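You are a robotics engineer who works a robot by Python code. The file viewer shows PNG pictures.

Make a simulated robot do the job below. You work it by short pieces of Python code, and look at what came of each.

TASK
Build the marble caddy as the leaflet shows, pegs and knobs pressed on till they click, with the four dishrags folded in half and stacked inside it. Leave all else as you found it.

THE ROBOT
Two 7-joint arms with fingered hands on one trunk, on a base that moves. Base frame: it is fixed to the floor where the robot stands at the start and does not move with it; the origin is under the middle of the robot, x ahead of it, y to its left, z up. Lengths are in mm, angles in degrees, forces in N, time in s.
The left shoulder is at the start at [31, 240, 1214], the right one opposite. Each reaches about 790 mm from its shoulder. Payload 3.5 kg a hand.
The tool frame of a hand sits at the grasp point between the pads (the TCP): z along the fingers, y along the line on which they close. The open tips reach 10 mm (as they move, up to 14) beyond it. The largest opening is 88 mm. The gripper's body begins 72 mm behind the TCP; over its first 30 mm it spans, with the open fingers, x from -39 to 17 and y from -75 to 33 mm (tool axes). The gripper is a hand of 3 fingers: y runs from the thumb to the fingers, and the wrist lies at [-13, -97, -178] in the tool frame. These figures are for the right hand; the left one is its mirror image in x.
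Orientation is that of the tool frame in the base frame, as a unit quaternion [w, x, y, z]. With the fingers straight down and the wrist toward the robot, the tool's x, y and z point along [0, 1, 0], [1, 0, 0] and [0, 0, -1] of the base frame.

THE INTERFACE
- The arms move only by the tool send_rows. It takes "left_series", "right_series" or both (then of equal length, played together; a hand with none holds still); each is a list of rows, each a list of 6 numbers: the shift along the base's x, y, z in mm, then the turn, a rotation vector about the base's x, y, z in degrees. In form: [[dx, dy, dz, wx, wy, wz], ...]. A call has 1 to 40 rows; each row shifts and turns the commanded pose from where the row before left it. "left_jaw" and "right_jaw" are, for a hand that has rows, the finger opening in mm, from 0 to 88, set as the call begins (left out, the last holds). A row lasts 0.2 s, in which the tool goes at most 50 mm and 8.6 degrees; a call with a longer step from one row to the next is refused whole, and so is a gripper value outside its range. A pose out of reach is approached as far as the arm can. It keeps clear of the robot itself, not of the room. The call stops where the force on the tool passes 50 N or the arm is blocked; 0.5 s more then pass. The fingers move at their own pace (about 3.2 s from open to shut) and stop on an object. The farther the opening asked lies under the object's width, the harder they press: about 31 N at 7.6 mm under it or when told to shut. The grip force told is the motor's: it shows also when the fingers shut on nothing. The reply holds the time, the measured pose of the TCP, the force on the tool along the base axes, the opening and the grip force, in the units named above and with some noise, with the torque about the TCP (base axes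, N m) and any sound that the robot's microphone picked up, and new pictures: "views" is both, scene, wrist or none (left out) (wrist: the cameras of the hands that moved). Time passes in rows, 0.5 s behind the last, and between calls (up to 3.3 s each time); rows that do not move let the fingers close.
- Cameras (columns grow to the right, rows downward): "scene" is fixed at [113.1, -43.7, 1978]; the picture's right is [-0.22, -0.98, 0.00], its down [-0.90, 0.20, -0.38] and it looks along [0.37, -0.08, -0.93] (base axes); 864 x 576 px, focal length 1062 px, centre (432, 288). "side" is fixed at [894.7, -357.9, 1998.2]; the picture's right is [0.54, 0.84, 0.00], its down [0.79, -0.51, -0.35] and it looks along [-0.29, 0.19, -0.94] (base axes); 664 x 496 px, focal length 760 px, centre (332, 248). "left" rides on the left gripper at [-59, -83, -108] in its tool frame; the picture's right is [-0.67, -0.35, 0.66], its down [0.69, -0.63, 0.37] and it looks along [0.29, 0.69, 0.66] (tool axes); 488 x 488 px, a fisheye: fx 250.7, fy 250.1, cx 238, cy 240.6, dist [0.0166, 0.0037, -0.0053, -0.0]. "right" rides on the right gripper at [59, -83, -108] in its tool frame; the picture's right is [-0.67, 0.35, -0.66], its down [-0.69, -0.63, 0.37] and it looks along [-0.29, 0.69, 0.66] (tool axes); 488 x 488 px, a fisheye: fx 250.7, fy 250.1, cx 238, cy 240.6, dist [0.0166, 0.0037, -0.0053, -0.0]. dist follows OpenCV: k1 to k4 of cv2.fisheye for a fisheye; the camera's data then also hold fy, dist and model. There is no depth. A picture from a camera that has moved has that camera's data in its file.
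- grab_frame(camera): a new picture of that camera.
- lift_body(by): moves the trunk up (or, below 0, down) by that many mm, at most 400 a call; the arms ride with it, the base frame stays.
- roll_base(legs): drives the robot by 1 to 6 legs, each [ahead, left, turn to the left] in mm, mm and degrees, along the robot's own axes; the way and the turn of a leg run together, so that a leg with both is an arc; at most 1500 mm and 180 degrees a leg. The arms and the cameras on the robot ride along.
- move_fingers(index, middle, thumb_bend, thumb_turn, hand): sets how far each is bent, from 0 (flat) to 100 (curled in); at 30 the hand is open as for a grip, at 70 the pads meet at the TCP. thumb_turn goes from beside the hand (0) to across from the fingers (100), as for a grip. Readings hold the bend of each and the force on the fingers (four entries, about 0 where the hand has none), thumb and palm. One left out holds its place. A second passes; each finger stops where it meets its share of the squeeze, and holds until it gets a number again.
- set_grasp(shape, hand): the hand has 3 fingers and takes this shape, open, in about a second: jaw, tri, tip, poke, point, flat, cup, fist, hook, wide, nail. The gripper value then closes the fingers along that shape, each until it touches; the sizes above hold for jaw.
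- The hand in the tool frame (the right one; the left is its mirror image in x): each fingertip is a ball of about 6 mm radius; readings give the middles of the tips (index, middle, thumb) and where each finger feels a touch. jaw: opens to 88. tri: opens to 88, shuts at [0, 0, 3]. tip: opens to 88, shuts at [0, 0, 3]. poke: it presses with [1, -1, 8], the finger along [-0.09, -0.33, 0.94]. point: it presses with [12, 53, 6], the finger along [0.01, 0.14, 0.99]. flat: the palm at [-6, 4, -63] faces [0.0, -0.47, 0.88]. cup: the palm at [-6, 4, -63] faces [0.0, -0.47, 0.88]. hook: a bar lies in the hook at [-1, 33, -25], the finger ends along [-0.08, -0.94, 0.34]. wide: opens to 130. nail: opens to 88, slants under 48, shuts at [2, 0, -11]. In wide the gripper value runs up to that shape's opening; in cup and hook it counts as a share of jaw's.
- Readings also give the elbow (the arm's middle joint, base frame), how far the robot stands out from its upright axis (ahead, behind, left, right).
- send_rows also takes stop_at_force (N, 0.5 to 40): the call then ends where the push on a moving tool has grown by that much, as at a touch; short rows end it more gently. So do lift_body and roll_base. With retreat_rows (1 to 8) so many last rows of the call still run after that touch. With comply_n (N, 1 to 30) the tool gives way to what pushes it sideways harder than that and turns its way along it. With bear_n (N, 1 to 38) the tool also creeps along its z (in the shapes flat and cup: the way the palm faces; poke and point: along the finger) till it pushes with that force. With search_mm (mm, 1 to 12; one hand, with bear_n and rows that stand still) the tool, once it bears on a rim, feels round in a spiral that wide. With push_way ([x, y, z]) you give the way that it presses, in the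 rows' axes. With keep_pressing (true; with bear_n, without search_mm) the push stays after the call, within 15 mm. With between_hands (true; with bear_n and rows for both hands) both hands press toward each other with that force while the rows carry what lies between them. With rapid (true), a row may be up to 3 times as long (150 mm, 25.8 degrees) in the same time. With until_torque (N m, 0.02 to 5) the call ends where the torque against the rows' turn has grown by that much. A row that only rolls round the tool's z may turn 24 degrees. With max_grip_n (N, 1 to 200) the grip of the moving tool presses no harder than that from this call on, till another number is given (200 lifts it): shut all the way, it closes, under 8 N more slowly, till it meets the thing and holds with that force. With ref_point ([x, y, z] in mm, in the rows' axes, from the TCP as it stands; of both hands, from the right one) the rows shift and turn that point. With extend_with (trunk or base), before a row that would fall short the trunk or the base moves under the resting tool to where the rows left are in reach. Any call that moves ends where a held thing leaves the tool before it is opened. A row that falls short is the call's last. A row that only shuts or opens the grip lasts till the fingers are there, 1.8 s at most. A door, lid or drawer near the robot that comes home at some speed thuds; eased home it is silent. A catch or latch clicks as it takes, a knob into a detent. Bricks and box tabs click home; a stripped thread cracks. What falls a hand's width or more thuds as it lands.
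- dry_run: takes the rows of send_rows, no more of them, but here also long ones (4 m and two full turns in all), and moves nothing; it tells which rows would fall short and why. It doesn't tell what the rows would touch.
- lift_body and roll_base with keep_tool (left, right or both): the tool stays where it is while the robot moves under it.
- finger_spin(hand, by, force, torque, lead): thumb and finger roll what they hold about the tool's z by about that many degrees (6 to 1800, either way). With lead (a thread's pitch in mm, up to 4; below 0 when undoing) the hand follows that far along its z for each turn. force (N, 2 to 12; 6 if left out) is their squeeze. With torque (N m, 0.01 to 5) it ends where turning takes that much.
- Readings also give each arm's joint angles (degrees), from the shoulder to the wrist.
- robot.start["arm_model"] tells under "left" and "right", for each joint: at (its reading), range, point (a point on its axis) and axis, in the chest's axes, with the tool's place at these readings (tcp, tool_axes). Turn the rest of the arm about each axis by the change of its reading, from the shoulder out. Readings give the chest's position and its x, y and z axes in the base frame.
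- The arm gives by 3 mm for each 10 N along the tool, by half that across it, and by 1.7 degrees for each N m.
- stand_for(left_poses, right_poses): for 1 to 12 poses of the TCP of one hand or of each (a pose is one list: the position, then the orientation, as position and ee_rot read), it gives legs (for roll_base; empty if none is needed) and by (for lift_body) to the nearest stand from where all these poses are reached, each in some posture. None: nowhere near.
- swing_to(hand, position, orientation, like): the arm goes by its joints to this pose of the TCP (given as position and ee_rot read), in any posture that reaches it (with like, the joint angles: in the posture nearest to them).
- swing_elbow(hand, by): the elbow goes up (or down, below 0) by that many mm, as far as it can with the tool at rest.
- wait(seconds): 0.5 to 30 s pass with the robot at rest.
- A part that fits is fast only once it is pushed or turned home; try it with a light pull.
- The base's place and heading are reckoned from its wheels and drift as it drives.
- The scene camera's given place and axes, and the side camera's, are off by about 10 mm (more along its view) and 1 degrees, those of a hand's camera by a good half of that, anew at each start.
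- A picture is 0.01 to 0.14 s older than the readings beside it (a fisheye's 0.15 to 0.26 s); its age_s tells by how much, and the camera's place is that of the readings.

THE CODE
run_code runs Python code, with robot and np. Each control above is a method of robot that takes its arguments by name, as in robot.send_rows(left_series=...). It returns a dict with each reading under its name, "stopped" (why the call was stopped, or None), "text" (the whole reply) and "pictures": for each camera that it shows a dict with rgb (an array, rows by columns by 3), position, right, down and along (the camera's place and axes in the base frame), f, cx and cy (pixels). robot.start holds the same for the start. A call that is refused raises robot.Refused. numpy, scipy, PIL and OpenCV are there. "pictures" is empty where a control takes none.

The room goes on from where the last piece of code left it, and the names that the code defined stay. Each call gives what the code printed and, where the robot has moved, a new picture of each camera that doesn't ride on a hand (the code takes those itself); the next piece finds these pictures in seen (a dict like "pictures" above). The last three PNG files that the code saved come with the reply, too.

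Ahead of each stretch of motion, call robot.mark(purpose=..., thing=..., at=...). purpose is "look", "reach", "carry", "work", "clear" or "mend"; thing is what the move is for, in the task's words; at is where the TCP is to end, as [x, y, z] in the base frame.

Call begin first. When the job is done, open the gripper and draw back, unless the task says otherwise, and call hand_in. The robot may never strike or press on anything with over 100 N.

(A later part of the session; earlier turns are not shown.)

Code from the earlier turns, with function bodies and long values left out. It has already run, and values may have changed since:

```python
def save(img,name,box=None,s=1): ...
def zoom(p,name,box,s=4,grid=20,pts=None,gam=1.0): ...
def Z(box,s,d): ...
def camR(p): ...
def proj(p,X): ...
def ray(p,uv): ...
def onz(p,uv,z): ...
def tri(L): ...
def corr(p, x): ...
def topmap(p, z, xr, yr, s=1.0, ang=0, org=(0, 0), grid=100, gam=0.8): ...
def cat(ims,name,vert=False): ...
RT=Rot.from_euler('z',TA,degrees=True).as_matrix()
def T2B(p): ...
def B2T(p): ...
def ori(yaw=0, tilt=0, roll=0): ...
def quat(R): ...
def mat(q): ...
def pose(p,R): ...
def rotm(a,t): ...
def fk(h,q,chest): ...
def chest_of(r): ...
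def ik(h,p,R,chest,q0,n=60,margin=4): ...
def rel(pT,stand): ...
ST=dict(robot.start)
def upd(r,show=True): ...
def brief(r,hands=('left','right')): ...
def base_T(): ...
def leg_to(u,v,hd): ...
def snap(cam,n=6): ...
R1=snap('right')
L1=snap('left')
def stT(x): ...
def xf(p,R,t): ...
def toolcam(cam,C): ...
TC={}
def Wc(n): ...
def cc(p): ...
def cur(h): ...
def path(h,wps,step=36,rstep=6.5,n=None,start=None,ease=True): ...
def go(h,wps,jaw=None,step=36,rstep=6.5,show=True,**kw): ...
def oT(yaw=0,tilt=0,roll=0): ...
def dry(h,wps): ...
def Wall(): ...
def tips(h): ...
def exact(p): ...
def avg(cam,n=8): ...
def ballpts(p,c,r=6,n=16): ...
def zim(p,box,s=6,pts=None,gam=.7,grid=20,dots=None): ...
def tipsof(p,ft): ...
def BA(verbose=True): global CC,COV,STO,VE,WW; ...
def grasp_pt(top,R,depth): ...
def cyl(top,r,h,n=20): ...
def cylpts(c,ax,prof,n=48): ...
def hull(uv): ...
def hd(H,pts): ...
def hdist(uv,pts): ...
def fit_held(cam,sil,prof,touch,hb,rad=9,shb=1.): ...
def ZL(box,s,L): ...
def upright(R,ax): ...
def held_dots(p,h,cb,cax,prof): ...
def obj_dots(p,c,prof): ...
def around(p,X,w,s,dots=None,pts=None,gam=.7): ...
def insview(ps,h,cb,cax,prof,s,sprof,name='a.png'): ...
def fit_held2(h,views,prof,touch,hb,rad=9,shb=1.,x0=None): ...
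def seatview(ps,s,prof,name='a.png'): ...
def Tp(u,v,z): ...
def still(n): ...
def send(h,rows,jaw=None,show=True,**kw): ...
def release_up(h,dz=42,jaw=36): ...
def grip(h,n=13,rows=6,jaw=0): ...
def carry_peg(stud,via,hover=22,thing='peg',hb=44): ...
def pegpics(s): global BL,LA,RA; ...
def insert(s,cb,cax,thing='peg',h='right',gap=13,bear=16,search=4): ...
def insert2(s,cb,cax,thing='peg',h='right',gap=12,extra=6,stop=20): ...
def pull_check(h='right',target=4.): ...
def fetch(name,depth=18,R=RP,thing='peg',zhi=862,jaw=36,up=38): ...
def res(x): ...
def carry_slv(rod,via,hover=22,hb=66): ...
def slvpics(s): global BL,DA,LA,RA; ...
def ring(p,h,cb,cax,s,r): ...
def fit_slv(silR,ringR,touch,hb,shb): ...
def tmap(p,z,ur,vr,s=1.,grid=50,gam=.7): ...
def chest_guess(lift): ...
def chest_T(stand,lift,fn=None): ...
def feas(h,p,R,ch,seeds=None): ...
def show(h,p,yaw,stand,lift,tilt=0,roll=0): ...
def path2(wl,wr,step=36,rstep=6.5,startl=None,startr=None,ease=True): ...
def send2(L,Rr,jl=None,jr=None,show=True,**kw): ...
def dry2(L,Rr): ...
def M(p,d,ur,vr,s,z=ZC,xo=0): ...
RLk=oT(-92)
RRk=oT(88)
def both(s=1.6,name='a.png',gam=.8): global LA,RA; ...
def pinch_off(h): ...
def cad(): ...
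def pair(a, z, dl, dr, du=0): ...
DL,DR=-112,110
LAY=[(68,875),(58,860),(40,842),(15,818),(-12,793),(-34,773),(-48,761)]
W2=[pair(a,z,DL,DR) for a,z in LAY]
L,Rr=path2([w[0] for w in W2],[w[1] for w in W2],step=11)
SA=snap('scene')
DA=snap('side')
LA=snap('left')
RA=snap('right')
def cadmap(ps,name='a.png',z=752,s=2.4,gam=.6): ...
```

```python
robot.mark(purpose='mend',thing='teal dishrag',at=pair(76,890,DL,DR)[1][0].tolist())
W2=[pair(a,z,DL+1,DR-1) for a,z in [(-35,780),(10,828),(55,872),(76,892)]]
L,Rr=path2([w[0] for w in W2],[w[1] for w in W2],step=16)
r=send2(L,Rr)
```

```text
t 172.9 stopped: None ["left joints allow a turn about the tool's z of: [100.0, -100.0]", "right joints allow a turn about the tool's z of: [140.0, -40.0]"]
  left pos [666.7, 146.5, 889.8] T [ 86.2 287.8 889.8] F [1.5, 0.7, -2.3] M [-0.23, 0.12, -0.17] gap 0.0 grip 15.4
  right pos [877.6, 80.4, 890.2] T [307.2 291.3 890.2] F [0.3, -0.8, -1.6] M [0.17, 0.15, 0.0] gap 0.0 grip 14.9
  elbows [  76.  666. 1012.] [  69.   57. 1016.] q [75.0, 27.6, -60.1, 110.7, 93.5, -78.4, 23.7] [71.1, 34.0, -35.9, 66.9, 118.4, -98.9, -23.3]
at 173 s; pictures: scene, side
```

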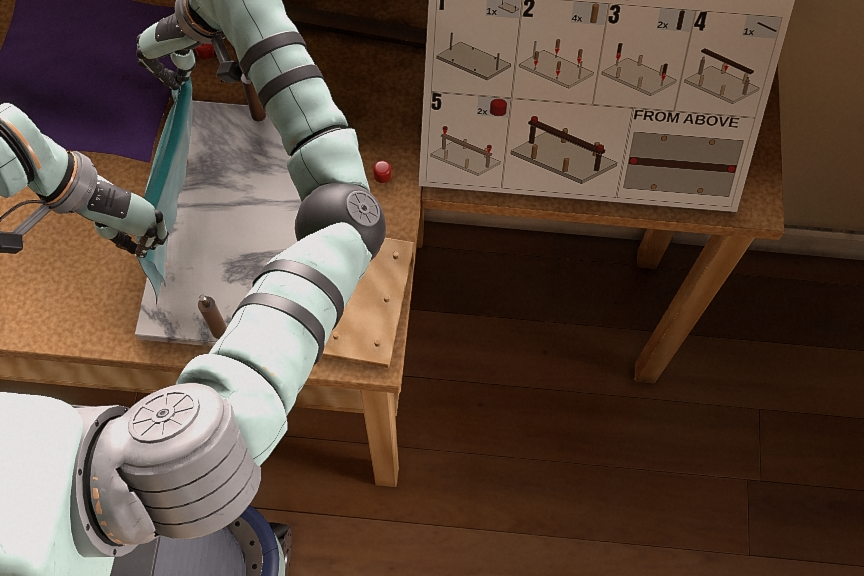

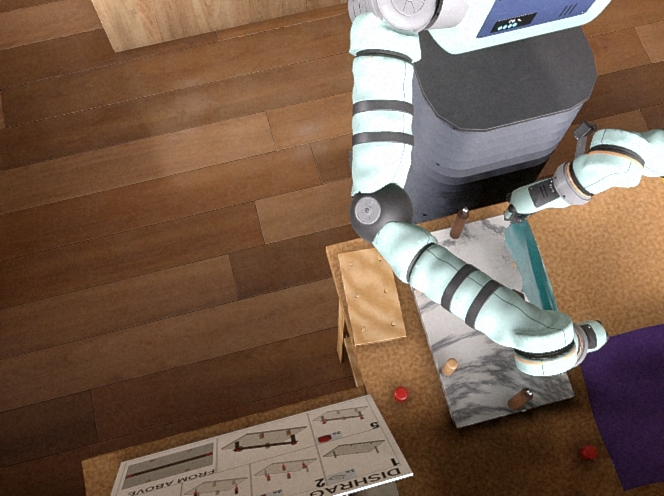

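```python
SA=snap('scene'); DA=snap('side'); LA=snap('left'); RA=snap('right')
cat([zim(LA,(90,260,370,450),3.5),zim(RA,(0,140,270,360),3.3)],'a.png')
cat([zim(SA,(110,50,230,320),3.2),zim(DA,(470,190,600,380),4.5)],'b.png')
```

```text
at 174 s; pictures: a.png, b.png
```

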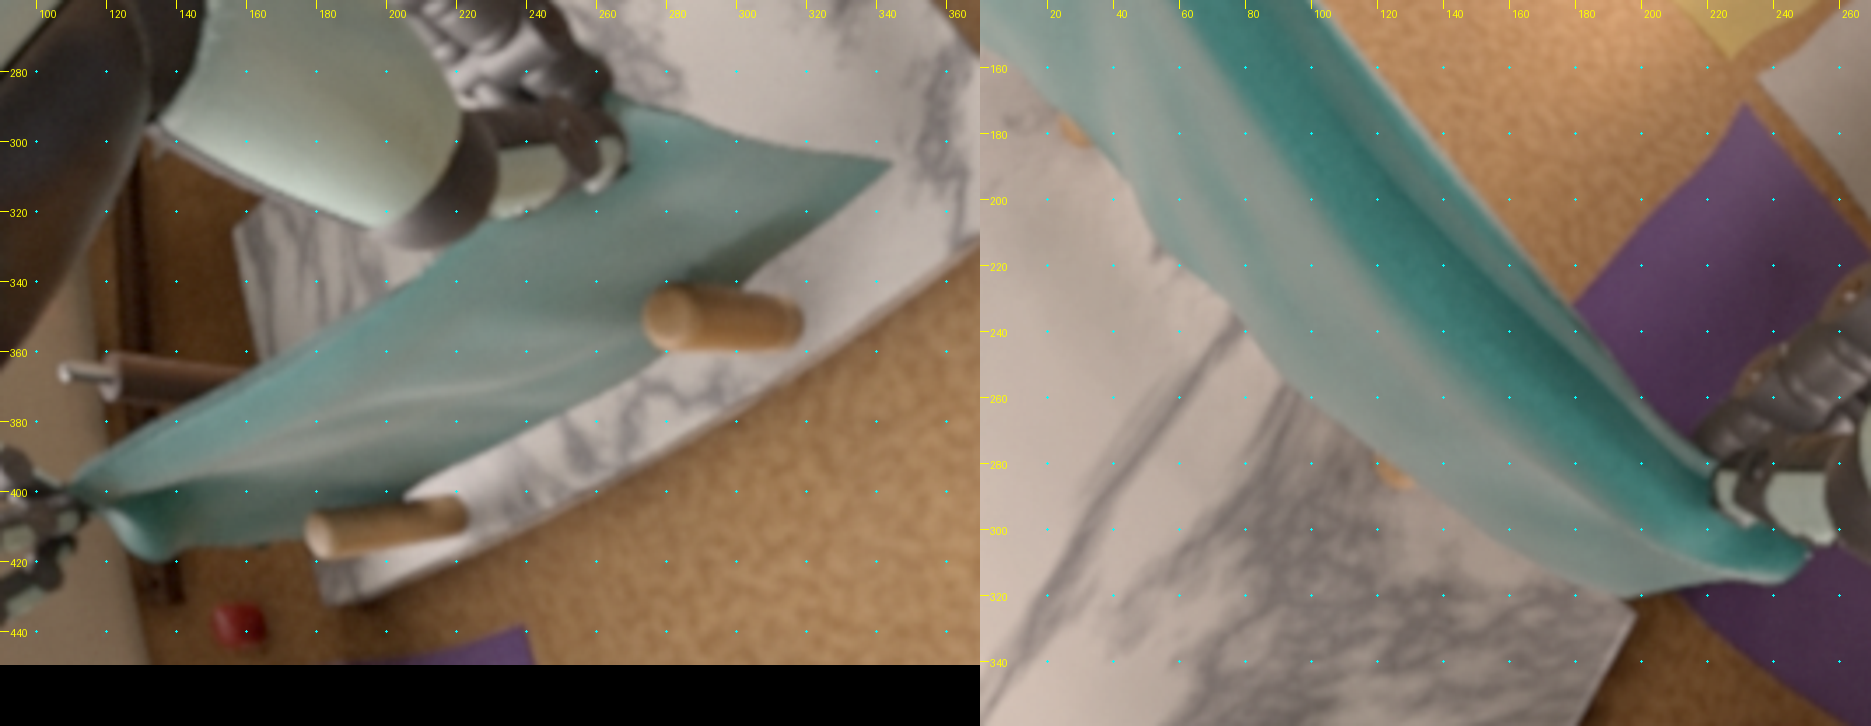

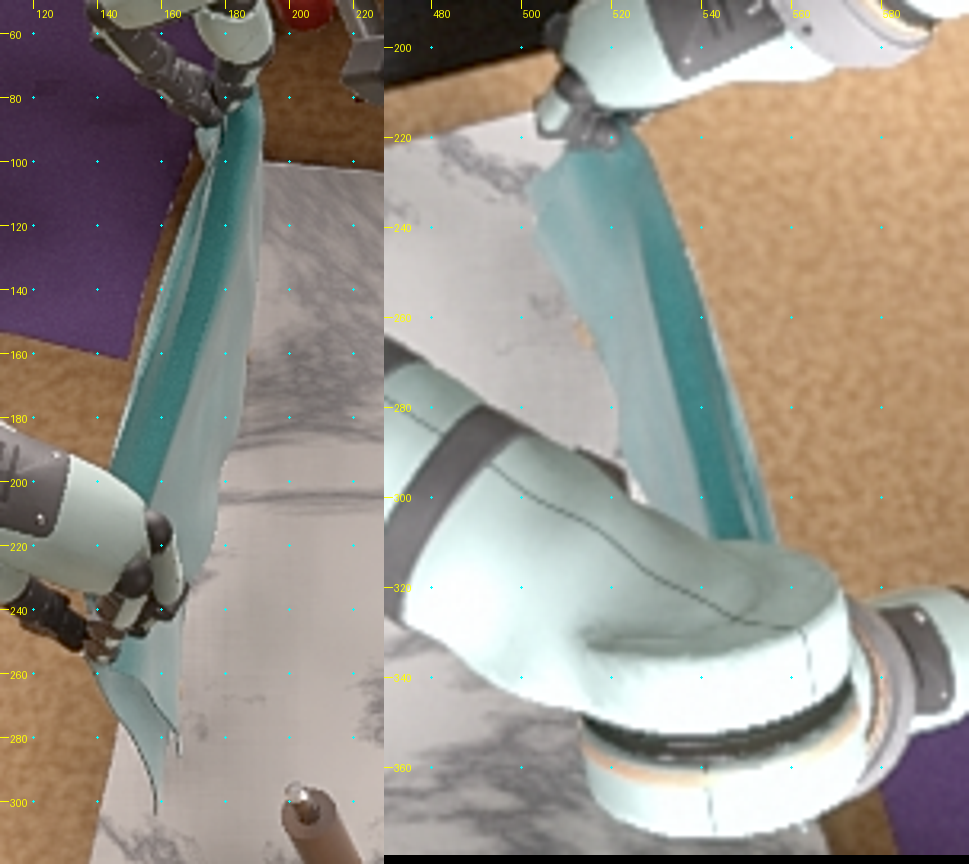

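```python
def camat(h,p,R):
    q=dict(R1 if h=='right' else L1); t,Rc=TC[h]; q['position']=np.array(p)+R@t; q['right'],q['down'],q['along']=(R@Rc).T; return cc(q)
ql=camat('left',[673.9,346.0,741.7],RLk); qr=camat('right',[880.3,270.3,741.4],RRk)
for nm,q,uv in (('NL before',ql,(628,743)),('NL after',ql,(614,720)),('NR before',ql,(347,288)),('NR after',ql,(355,315)),('NL before r',qr,(189,40)),('NL after r',qr,(177,42)),('FL after',qr,(446,327)),('FR after',qr,(270,736))):
    print(nm,B2T(onz(q,(uv[0]/1.6-.5,uv[1]/1.6-.5),731)))
def onv(p,uv,v):
    q=cc(p); d=ray(q,uv)@RT; o=B2T(q['position']); return o+d*(v-o[1])/d[1]
print('right layer edge, right cam')
for uv in ((20,168),(50,208),(92,256),(140,290),(175,313),(196,321),(220,316),(243,315)): print(uv,onv(RA,uv,285),onv(RA,uv,295))
print('left layer edge, left cam')
for uv in ((344,307),(303,338),(260,370),(206,401),(165,416)): print(uv,onv(LA,uv,297))
print('near corners', B2T(tri([(cc(LA),(344,307)),(cc(SA),(158.5,304))])), B2T(tri([(cc(DA),(503,238)),(cc(SA),(166,286))])), B2T(tri([(cc(DA),(503,229)),(cc(SA),(158.5,304))])))
```

```text
NL before [ 17.47 603.18 731.  ]
NL after [ 17.38 594.35 731.  ]
NR before [  9.97 358.91 731.  ]
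NR after [ 15.41 384.78 731.  ]
NL before r [ 18.13 609.98 731.  ]
NL after r [ 19.75 597.73 731.  ]
FL after [266.39 582.03 731.  ]
FR after [266.32 373.25 731.  ]
right layer edge, right cam
(20, 168) [138.27 285.   800.15] [123.16 295.   775.19]
(50, 208) [183.13 285.   794.65] [173.84 295.   768.98]
(92, 256) [236.48 285.   788.81] [234.12 295.   762.38]
(140, 290) [283.52 285.   805.97] [287.26 295.   781.76]
(175, 313) [314.9  285.   816.26] [322.7  295.   793.39]
(196, 321) [328.05 285.   829.5 ] [337.56 295.   808.34]
(220, 316) [328.34 285.   859.21] [337.89 295.   841.91]
(243, 315) [332.11 285.   878.36] [342.15 295.   863.55]
left layer edge, left cam
(344, 307) [ 67.2  297.   768.93]
(303, 338) [117.1  297.   772.02]
(260, 370) [181.36 297.   765.93]
(206, 401) [272.46 297.   770.22]
(165, 416) [334.49 297.   794.49]
near corners [ 66.68 295.65 762.99] [ 82.56 287.49 781.92] [ 62.88 296.44 770.24]
at 174 s; pictures: none, as the robot has not moved
```

```python
RA=snap('right',12); LA=snap('left',12); SA=snap('scene',12)
print(B2T(tri([(cc(LA),(165,416)),(cc(RA),(196,321))])), proj(cc(LA),tri([(cc(LA),(165,416)),(cc(RA),(196,321))])))
def enh(p,box,s,lo=0,hi=170):
    q=dict(p); q['rgb']=np.clip((p['rgb'].astype(float)-lo)/(hi-lo)*255,0,255).astype(np.uint8); return zim(q,box,s,gam=.8)
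cat([enh(RA,(150,220,270,335),7),enh(LA,(80,360,200,440),7)],'a.png'); enh(SA,(140,55,210,200),8,0,200).save('b.png')
```

```text
[341.15 298.42 793.56] [[163.39 418.15]]
at 174 s; pictures: a.png, b.png
```

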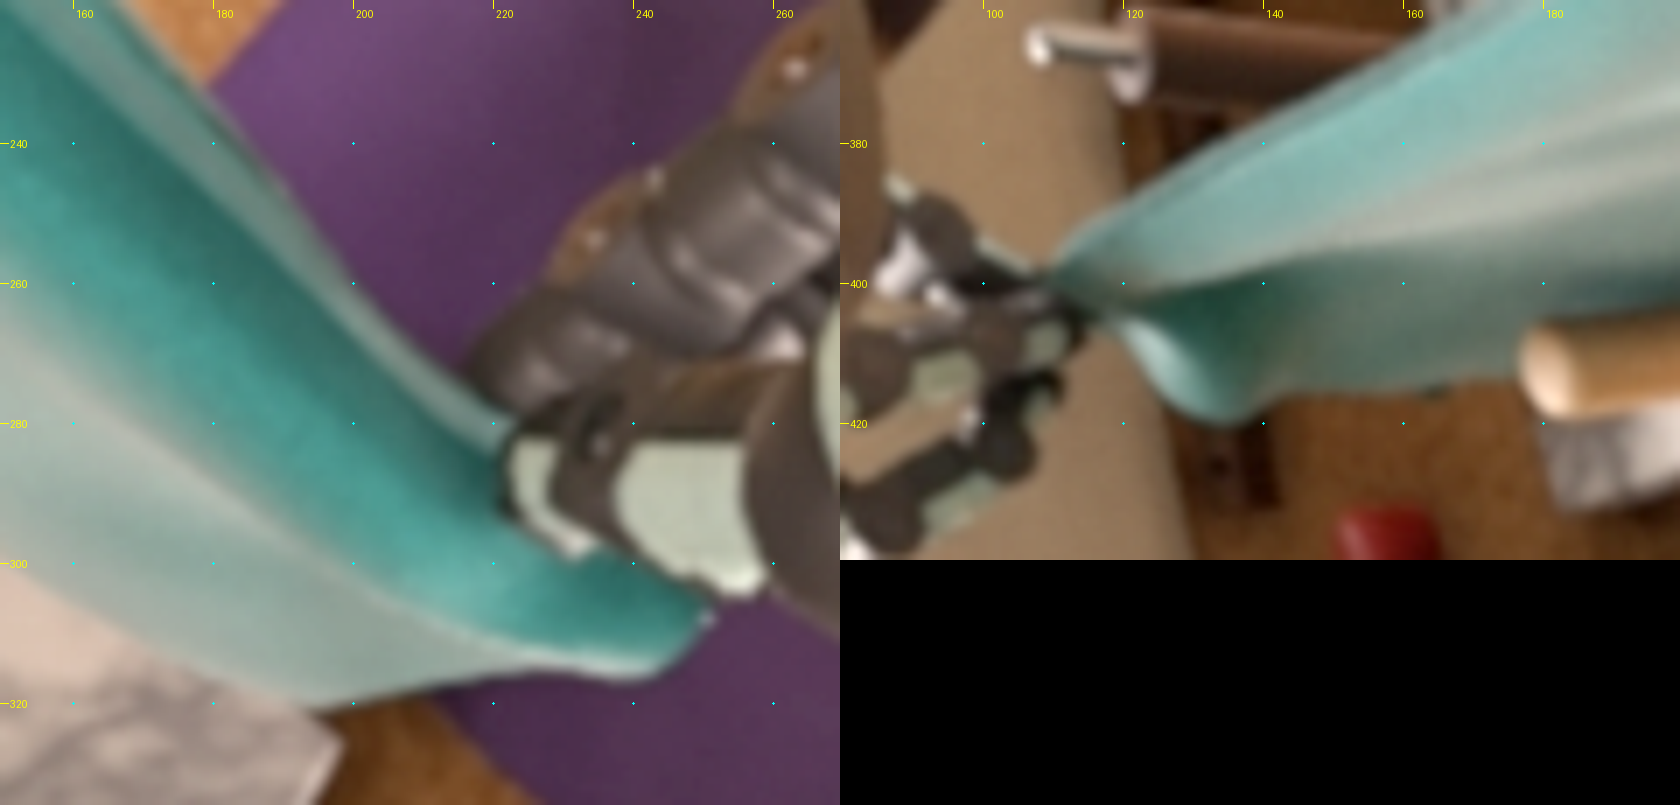

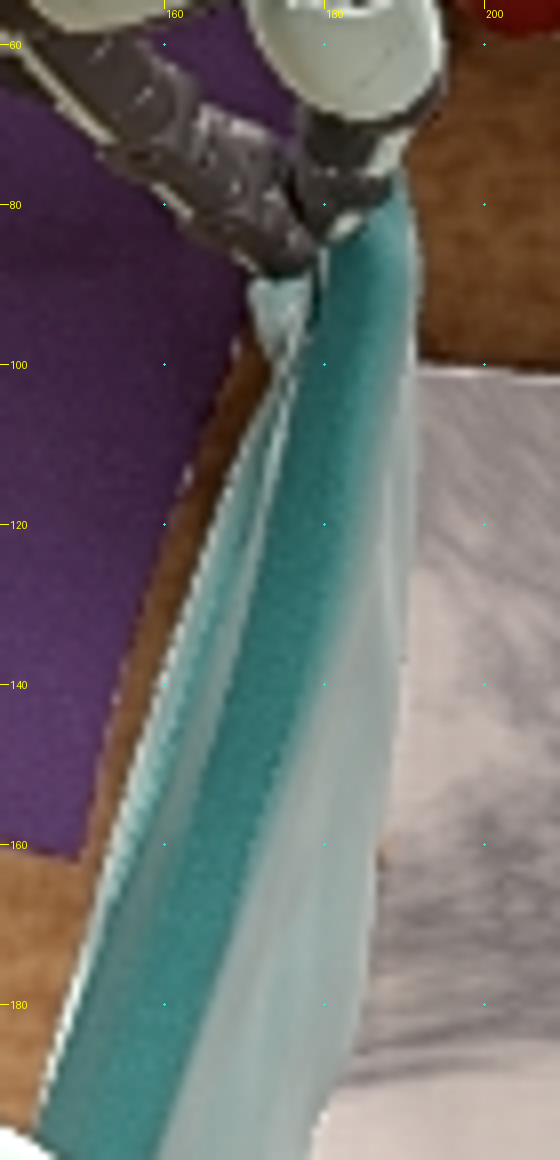

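```python
def pair(a,z,dl,dr,du=0,ar=None,yl=-90,yr=90):
    c,ang=cad(); e=np.array([np.cos(np.radians(ang)),np.sin(np.radians(ang))]); n=np.array([-e[1],e[0]])
    if ar is None: ar=a
    Rl=oT(ang+yl); Rr_=oT(ang+yr)
    l=Tp(*(c+e*(dl+du)+n*a),z)-Rl[:,1]*pinch_off('left'); r=Tp(*(c+e*(dr+du)+n*ar),z)-Rr_[:,1]*pinch_off('right')
    return (l,Rl),(r,Rr_)
DL,DR=-112,108
W2=[pair(20,894,DL,DR),pair(-52,892,DL,DR,ar=-52),pair(-63,875,DL,DR,ar=-62),pair(-63,853,DL,DR,ar=-63),pair(-53,836,DL,DR,ar=-57),pair(-25,811,DL,DR,ar=-30,yr=86),pair(10,787,DL,DR,ar=7,yr=81),pair(35,772,DL,DR,yr=79),pair(50,764,DL,DR,yr=78)]
L,Rr=path2([w[0] for w in W2],[w[1] for w in W2],step=12)
print(len(L),dry2(L,Rr))
robot.mark(purpose='carry',thing='teal dishrag',at=W2[-1][1][0].tolist())
r=send2(L,Rr)
SA=snap('scene'); DA=snap('side'); LA=snap('left'); RA=snap('right')
cadmap([SA,DA,RA])
```

```text
32 ['every row is in reach', 'left fingertips at the last pose, as now bent (base frame): [[654.0, 125.0, 763.0], [665.0, 120.0, 762.0], [661.0, 133.0, 762.0]]']
t 180.5 stopped: None ["left joints allow a turn about the tool's z of: [110.0, -90.0]", "right joints allow a turn about the tool's z of: [130.0, -40.0]"]
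  left pos [657.2, 120.2, 764.3] T [ 85.4 259.9 764.3] F [-0.1, 1.7, -1.3] M [-0.34, 0.03, 0.08] gap 0.0 grip 15.2
  right pos [867.4, 56.6, 764.1] T [305.  265.5 764.1] F [-0.2, -0.2, 0.0] M [0.07, 0.22, -0.22] gap 0.0 grip 14.7
  elbows [ 45. 640. 946.] [ 32.  49. 950.] q [64.6, 19.4, -69.1, 97.0, 77.8, -65.7, 11.4] [57.4, 31.2, -34.5, 65.0, 101.7, -81.6, -30.6]
at 180 s; pictures: scene, side, a.png
```

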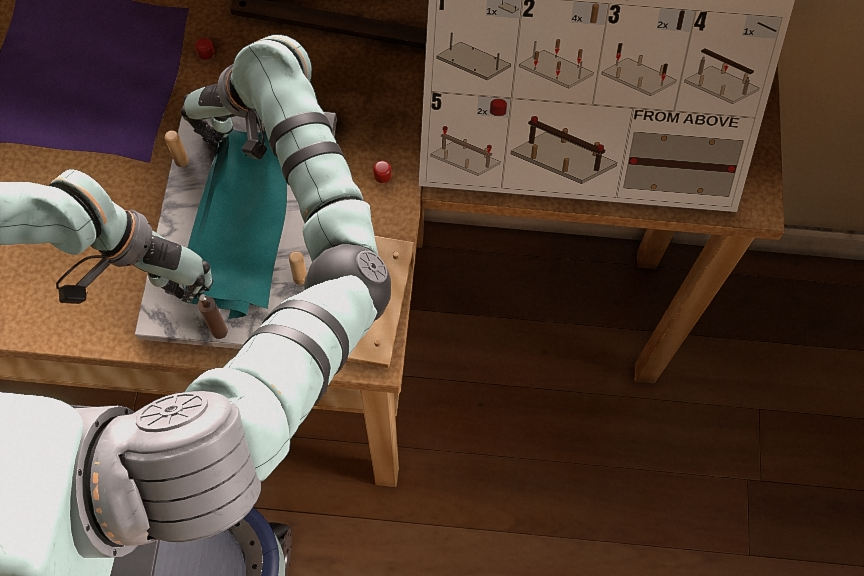

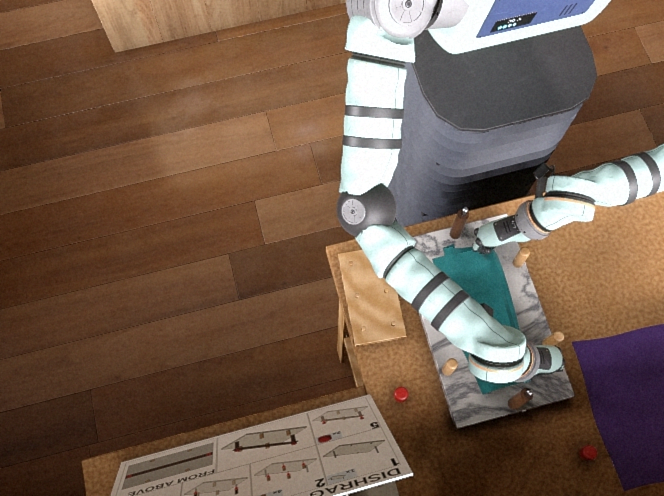

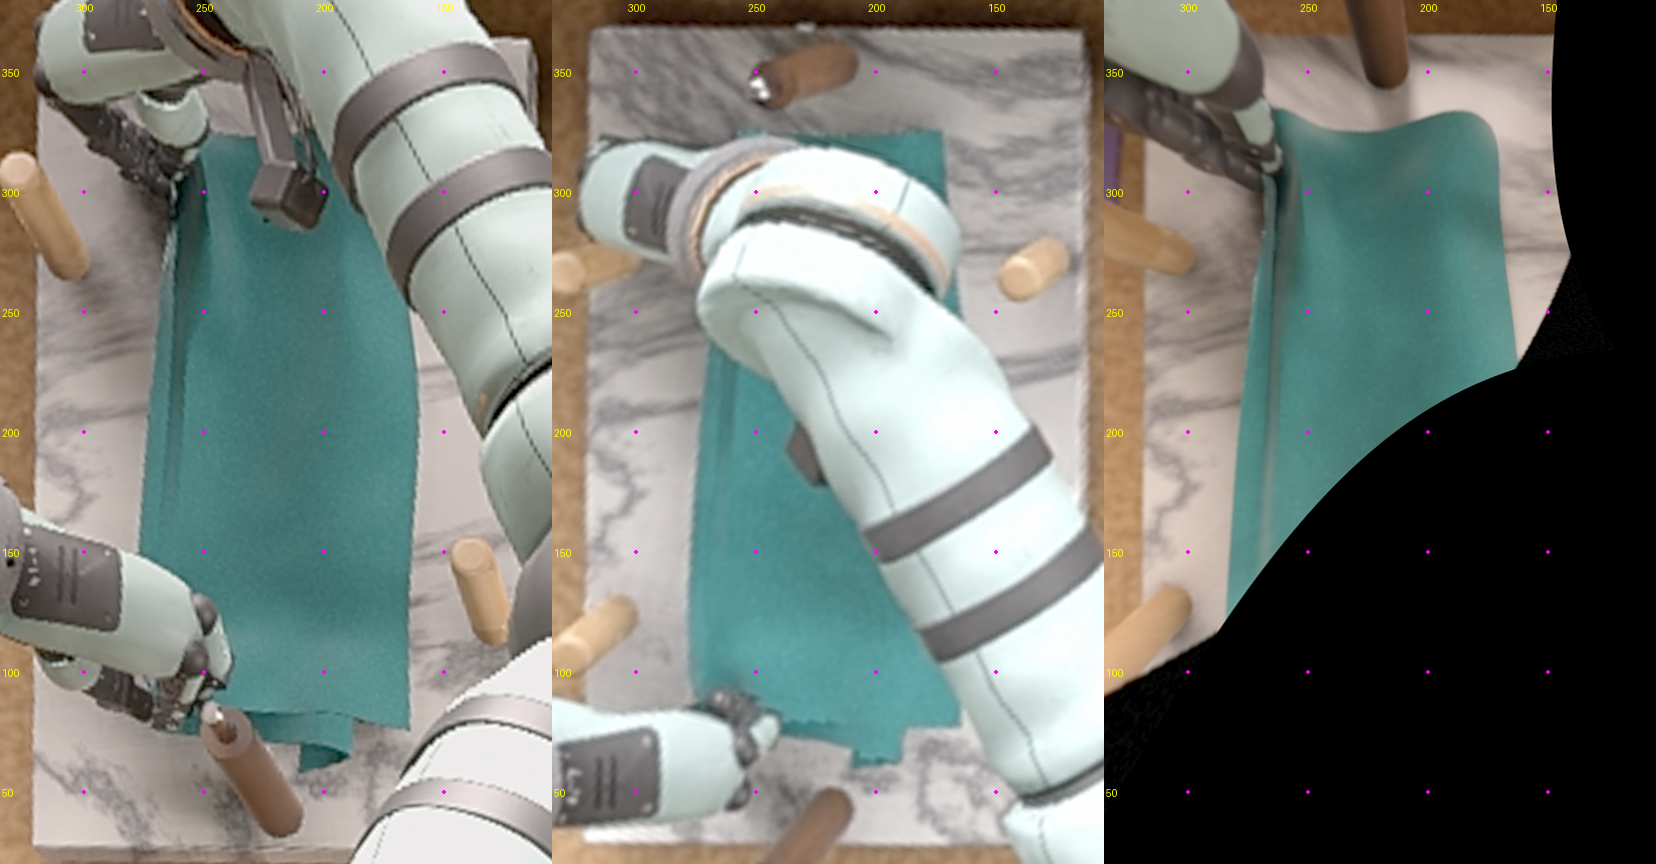

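```python
robot.mark(purpose='mend',thing='teal dishrag',at=pair(54,764,DL,DR)[1][0].tolist())
W2=[pair(35,785,DL,DR,yr=80),pair(-5,835,DL,DR,yr=86),pair(-48,885,DL,DR),pair(-73,893,DL,DR)]
L,Rr=path2([w[0] for w in W2],[w[1] for w in W2],step=15)
r=send2(L+still(2),Rr+still(2))
SA=snap('scene',4); DA=snap('side',4); LA=snap('left',4); RA=snap('right',4)
cat([zim(LA,(90,240,400,470),3),zim(RA,(0,140,270,380),3)],'a.png')
print('left layer edge'); 
```

```text
t 184.1 stopped: None ["left joints allow a turn about the tool's z of: [50.0, -80.0]", "right joints allow a turn about the tool's z of: [150.0, -50.0]"]
  left pos [619.0, 4.9, 892.6] T [ 85.4 138.4 892.6] F [1.7, 1.7, -1.4] M [-0.32, 0.14, -0.04] gap 0.0 grip 15.2
  right pos [828.6, -60.1, 893.3] T [304.8 142.5 893.3] F [-0.5, 0.1, 0.5] M [0.01, 0.16, -0.08] gap 0.0 grip 14.7
  elbows [  71.  520. 1031.] [  36.  -17. 1024.] q [86.0, 1.9, -62.6, 81.0, 89.7, -74.8, 21.3] [64.8, 48.1, -29.6, 65.5, 130.0, -108.4, -32.6]
left layer edge
at 185 s; pictures: scene, side, a.png
```

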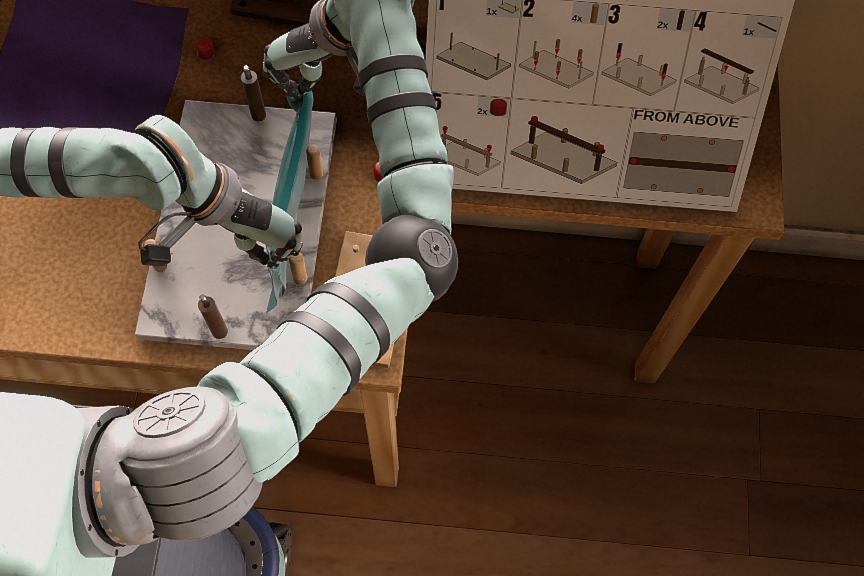

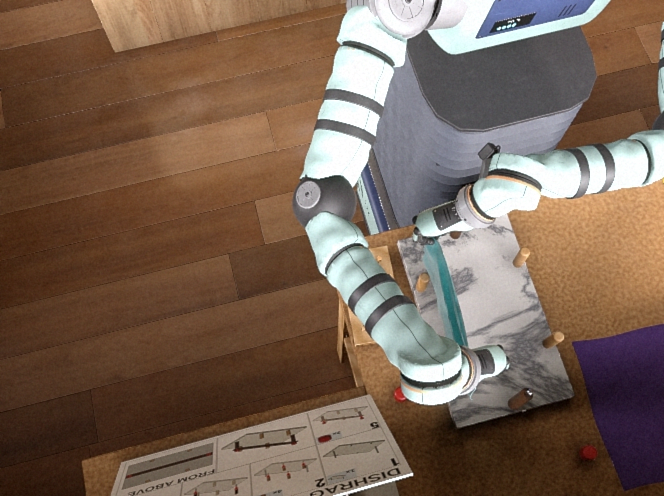

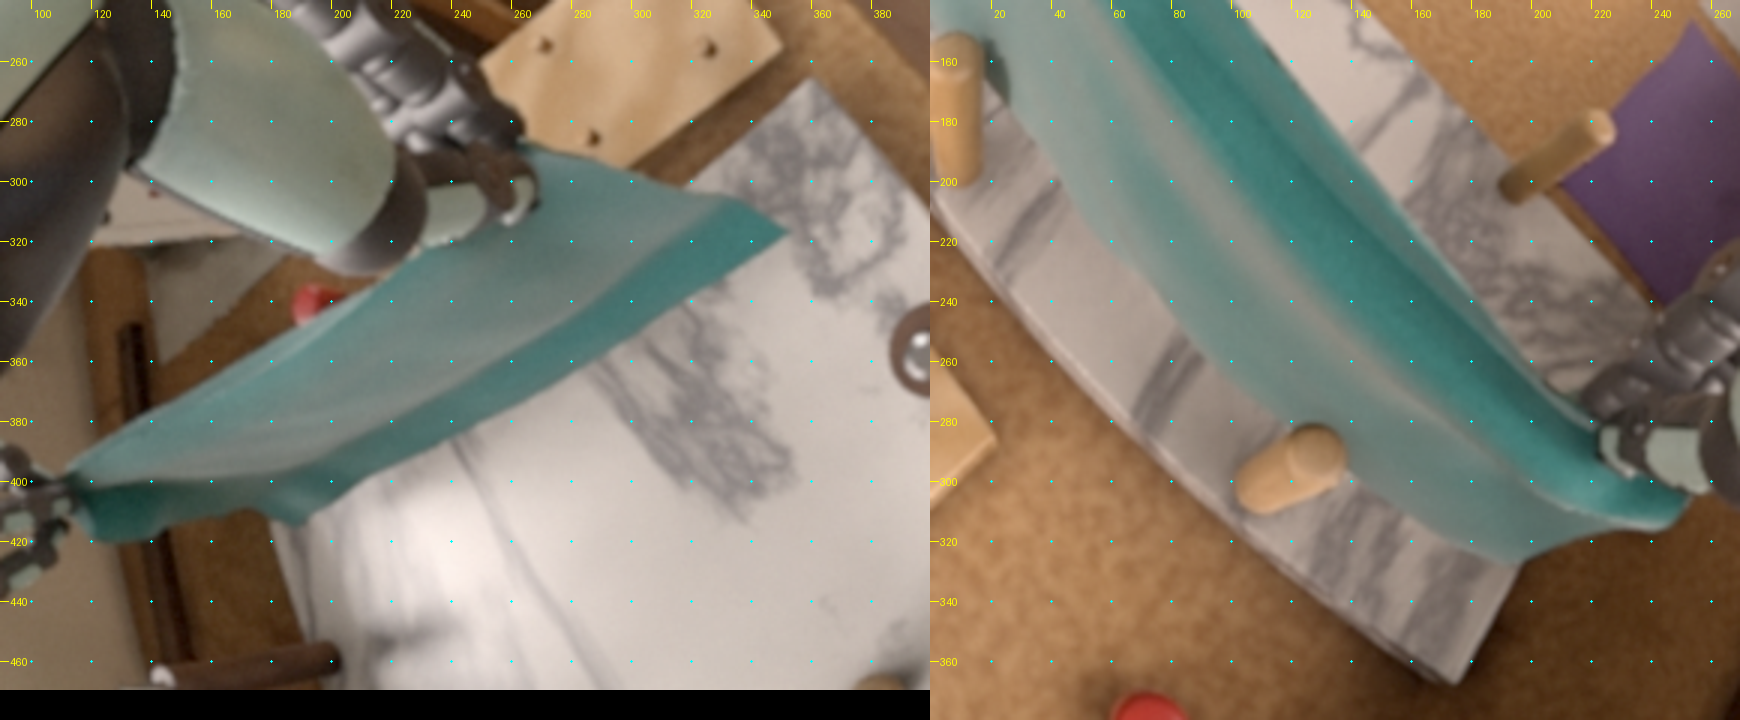

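```python
LB=LA
SA=snap('scene',8); DA=snap('side',8); LA=snap('left',8); RA=snap('right',8)
cat([zim(LA,(150,270,380,440),4),zim(SA,(245,230,315,325),7)],'a.png')
for a,b in(((352,317),(268,311)),((331,305),(275,305))):
    X=tri([(cc(LA),a),(cc(SA),b)]); print(B2T(X),proj(cc(LA),X),proj(cc(SA),X))
```

```text
[ 66.69 159.99 767.08] [[352.15 316.97]] [[268.06 310.9 ]]
[ 68.56 147.25 792.6 ] [[334.37 303.92]] [[276.01 302.62]]
at 185 s; pictures: a.png
```

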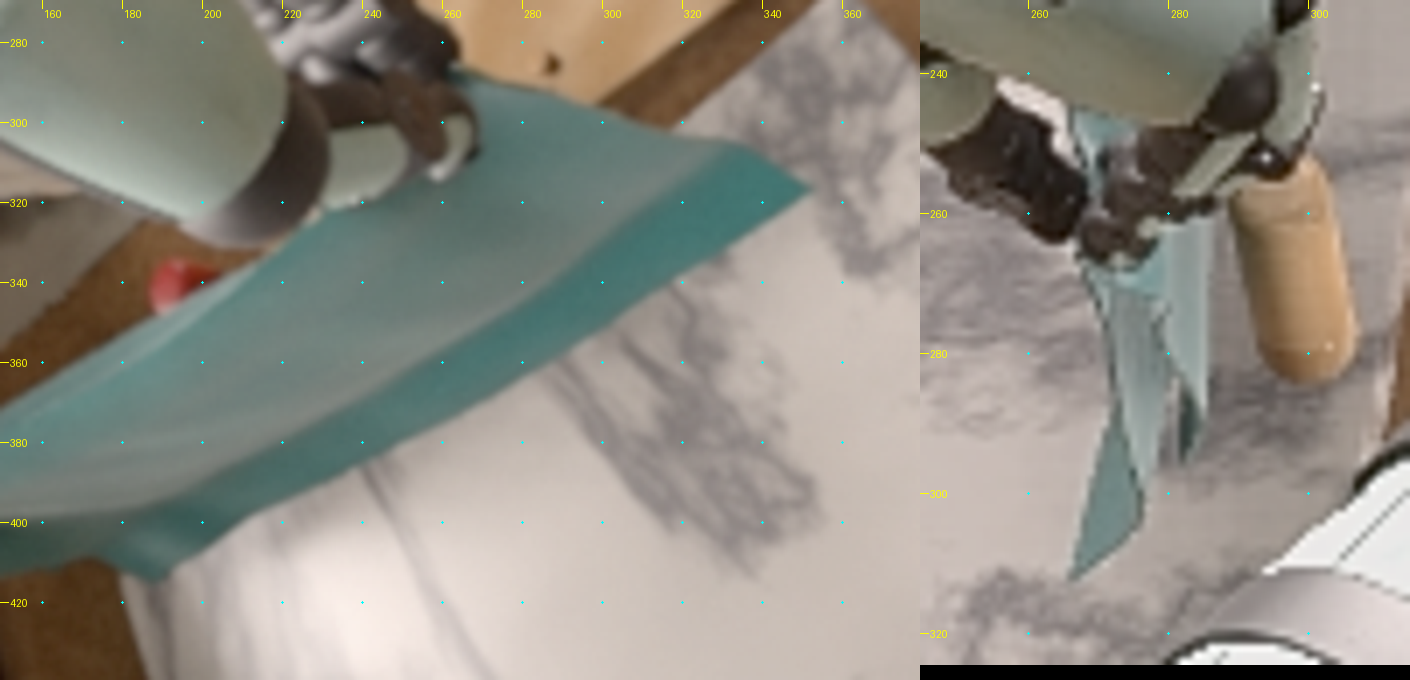

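```python
DL,DR=-113,107
W2=[pair(0,895,DL,DR),pair(60,893,DL,DR),pair(72,886,DL,DR)]
L0_,R0_=path2([w[0] for w in W2],[w[1] for w in W2],step=18)
W3=[pair(a,z,DL,DR) for a,z in [(69,876),(59,864),(41,847),(17,824),(-12,800),(-34,784)]]
L,Rr=path2([w[0] for w in W3],[w[1] for w in W3],step=11,startl=W2[-1][0],startr=W2[-1][1])
L=L0_+still(1)+L; Rr=R0_+still(1)+Rr
print(len(L),dry2(L,Rr))
r=send2(L,Rr)
SA=snap('scene'); DA=snap('side'); LA=snap('left'); RA=snap('right')
cadmap([SA,DA,RA])
```

```text
29 ['every row is in reach', 'left fingertips at the last pose, as now bent (base frame): [[626.0, 47.0, 783.0], [637.0, 42.0, 782.0], [633.0, 55.0, 782.0]]']
t 190.8 stopped: None ["left joints allow a turn about the tool's z of: [60.0, -80.0]", "right joints allow a turn about the tool's z of: [140.0, -30.0]"]
  left pos [630.0, 42.4, 783.9] T [ 84.  177.5 783.9] F [1.0, 0.7, -2.1] M [-0.24, 0.06, -0.08] gap 0.0 grip 15.6
  right pos [840.2, -21.9, 782.9] T [303.8 182.4 782.9] F [0.3, -0.2, 0.8] M [0.1, 0.22, -0.14] gap 0.0 grip 14.7
  elbows [ 48. 559. 960.] [ 33.  20. 972.] q [71.0, 5.2, -68.1, 83.0, 78.3, -67.1, 13.2] [58.9, 37.6, -31.0, 58.3, 117.1, -96.9, -44.2]
at 191 s; pictures: scene, side, a.png
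```

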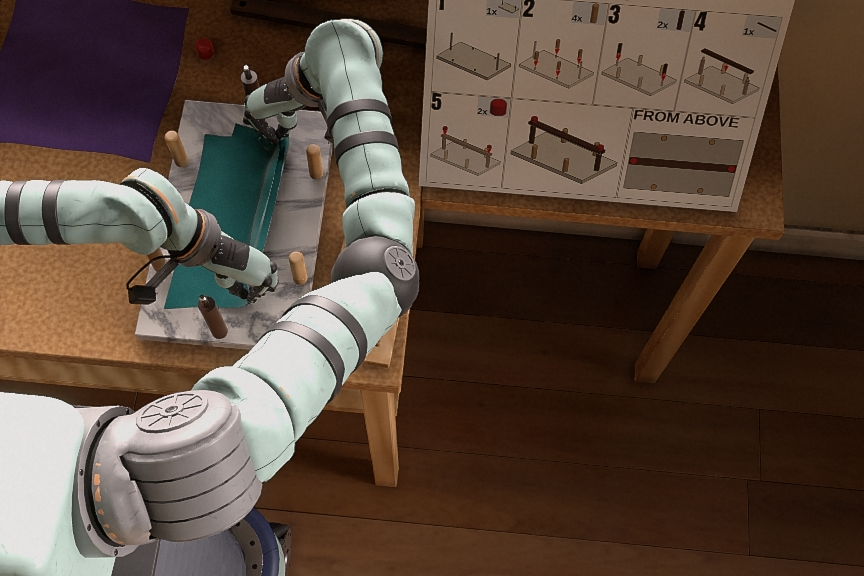

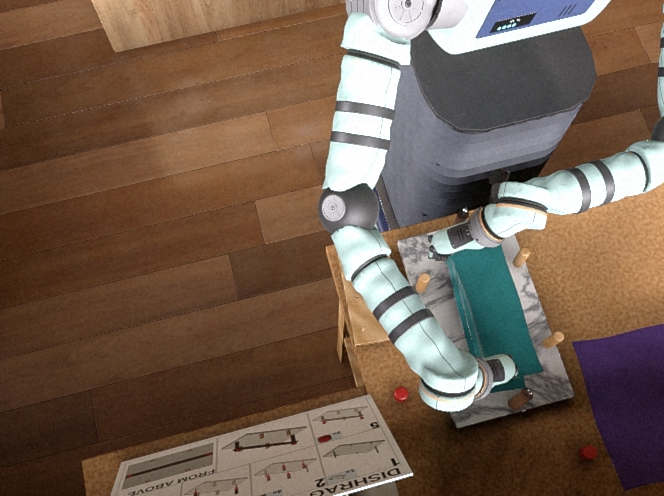

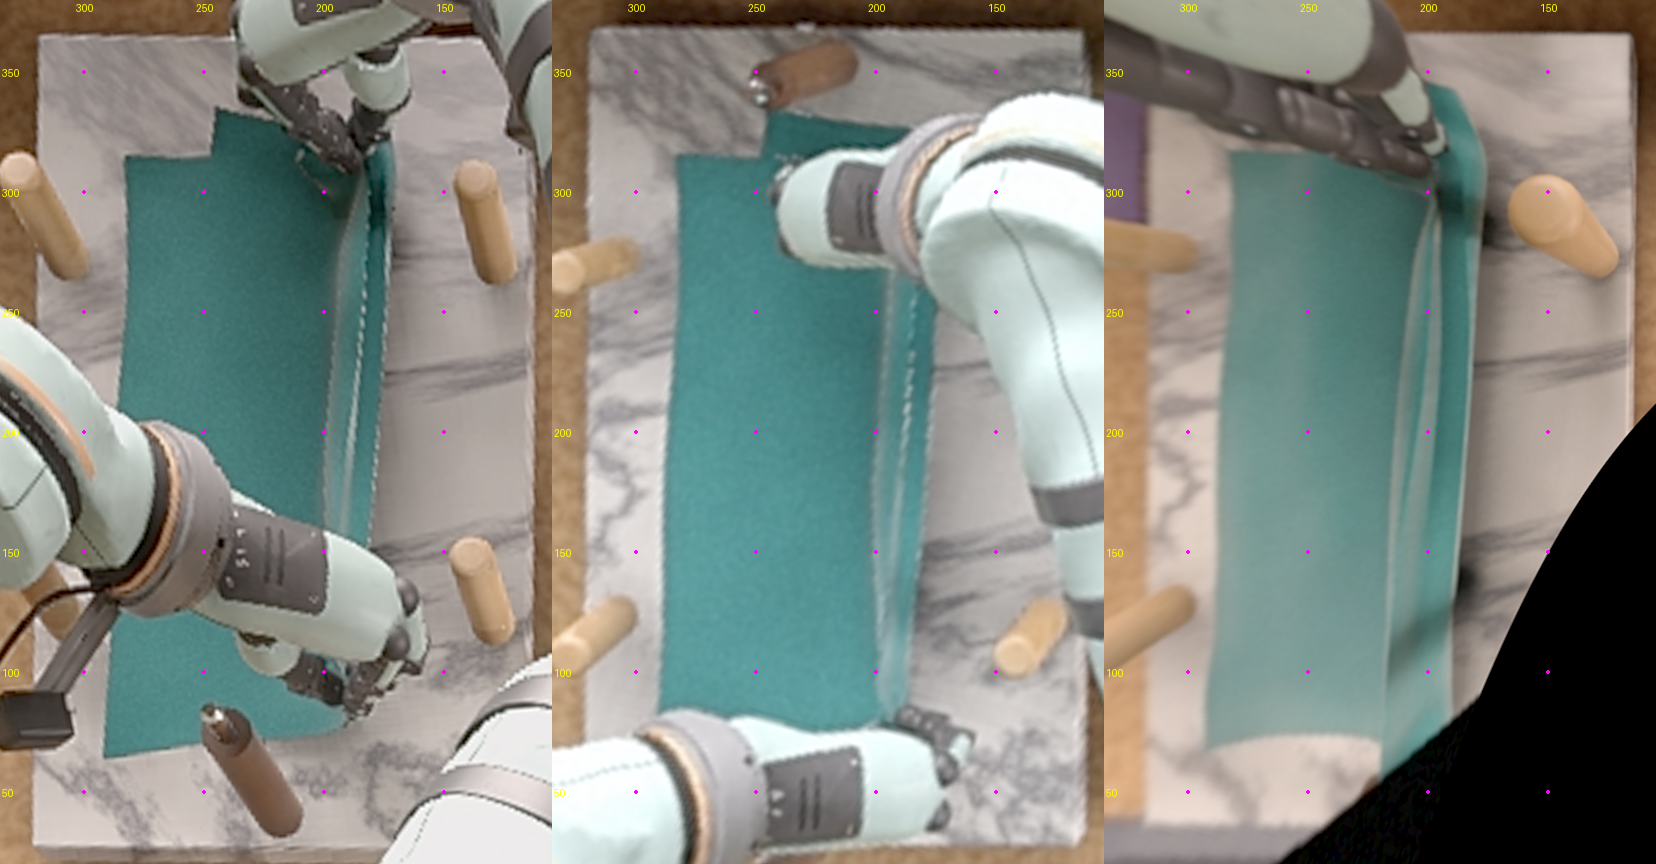

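```python
pl,Rl=cur('left'); pr,Rr_=cur('right'); dv=RT@[0,1,0]
robot.mark(purpose='clear',thing='teal dishrag',at=(pr+[0,0,45]).tolist())
L,Rr=path2([(pl+[0,0,22]-dv*3,Rl),(pl+[0,0,48]+dv*25,Rl)],[(pr+[0,0,22]-dv*3,Rr_),(pr+[0,0,48]+dv*25,Rr_)],step=12)
r=send2(still(4)+L,still(4)+Rr,30,30)
SA=snap('scene'); DA=snap('side'); LA=snap('left'); RA=snap('right')
cadmap([SA,DA,RA]); cat([zim(LA,(0,0,488,488),1.7,grid=0),zim(RA,(0,0,488,488),1.7,grid=0)],'b.png')
```

```text
t 194.3 stopped: None ["left joints allow a turn about the tool's z of: [80.0, -90.0]", "right joints allow a turn about the tool's z of: [150.0, -40.0]"]
  left pos [637.8, 65.5, 832.1] T [ 84.2 201.8 832.1] F [0.8, 0.1, -0.4] M [-0.06, 0.17, -0.08] gap 31.6 grip 0.1
  right pos [848.6, 1.6, 831.6] T [304.4 207.4 831.6] F [0.4, -0.6, -0.8] M [0.1, 0.07, -0.19] gap 29.2 grip 0.1
  elbows [ 64. 583. 979.] [ 42.  19. 989.] q [73.6, 10.8, -64.9, 92.6, 83.0, -73.6, 19.2] [62.3, 39.0, -32.2, 64.4, 119.3, -99.2, -35.1]
at 194 s; pictures: scene, side, a.png, b.png
```

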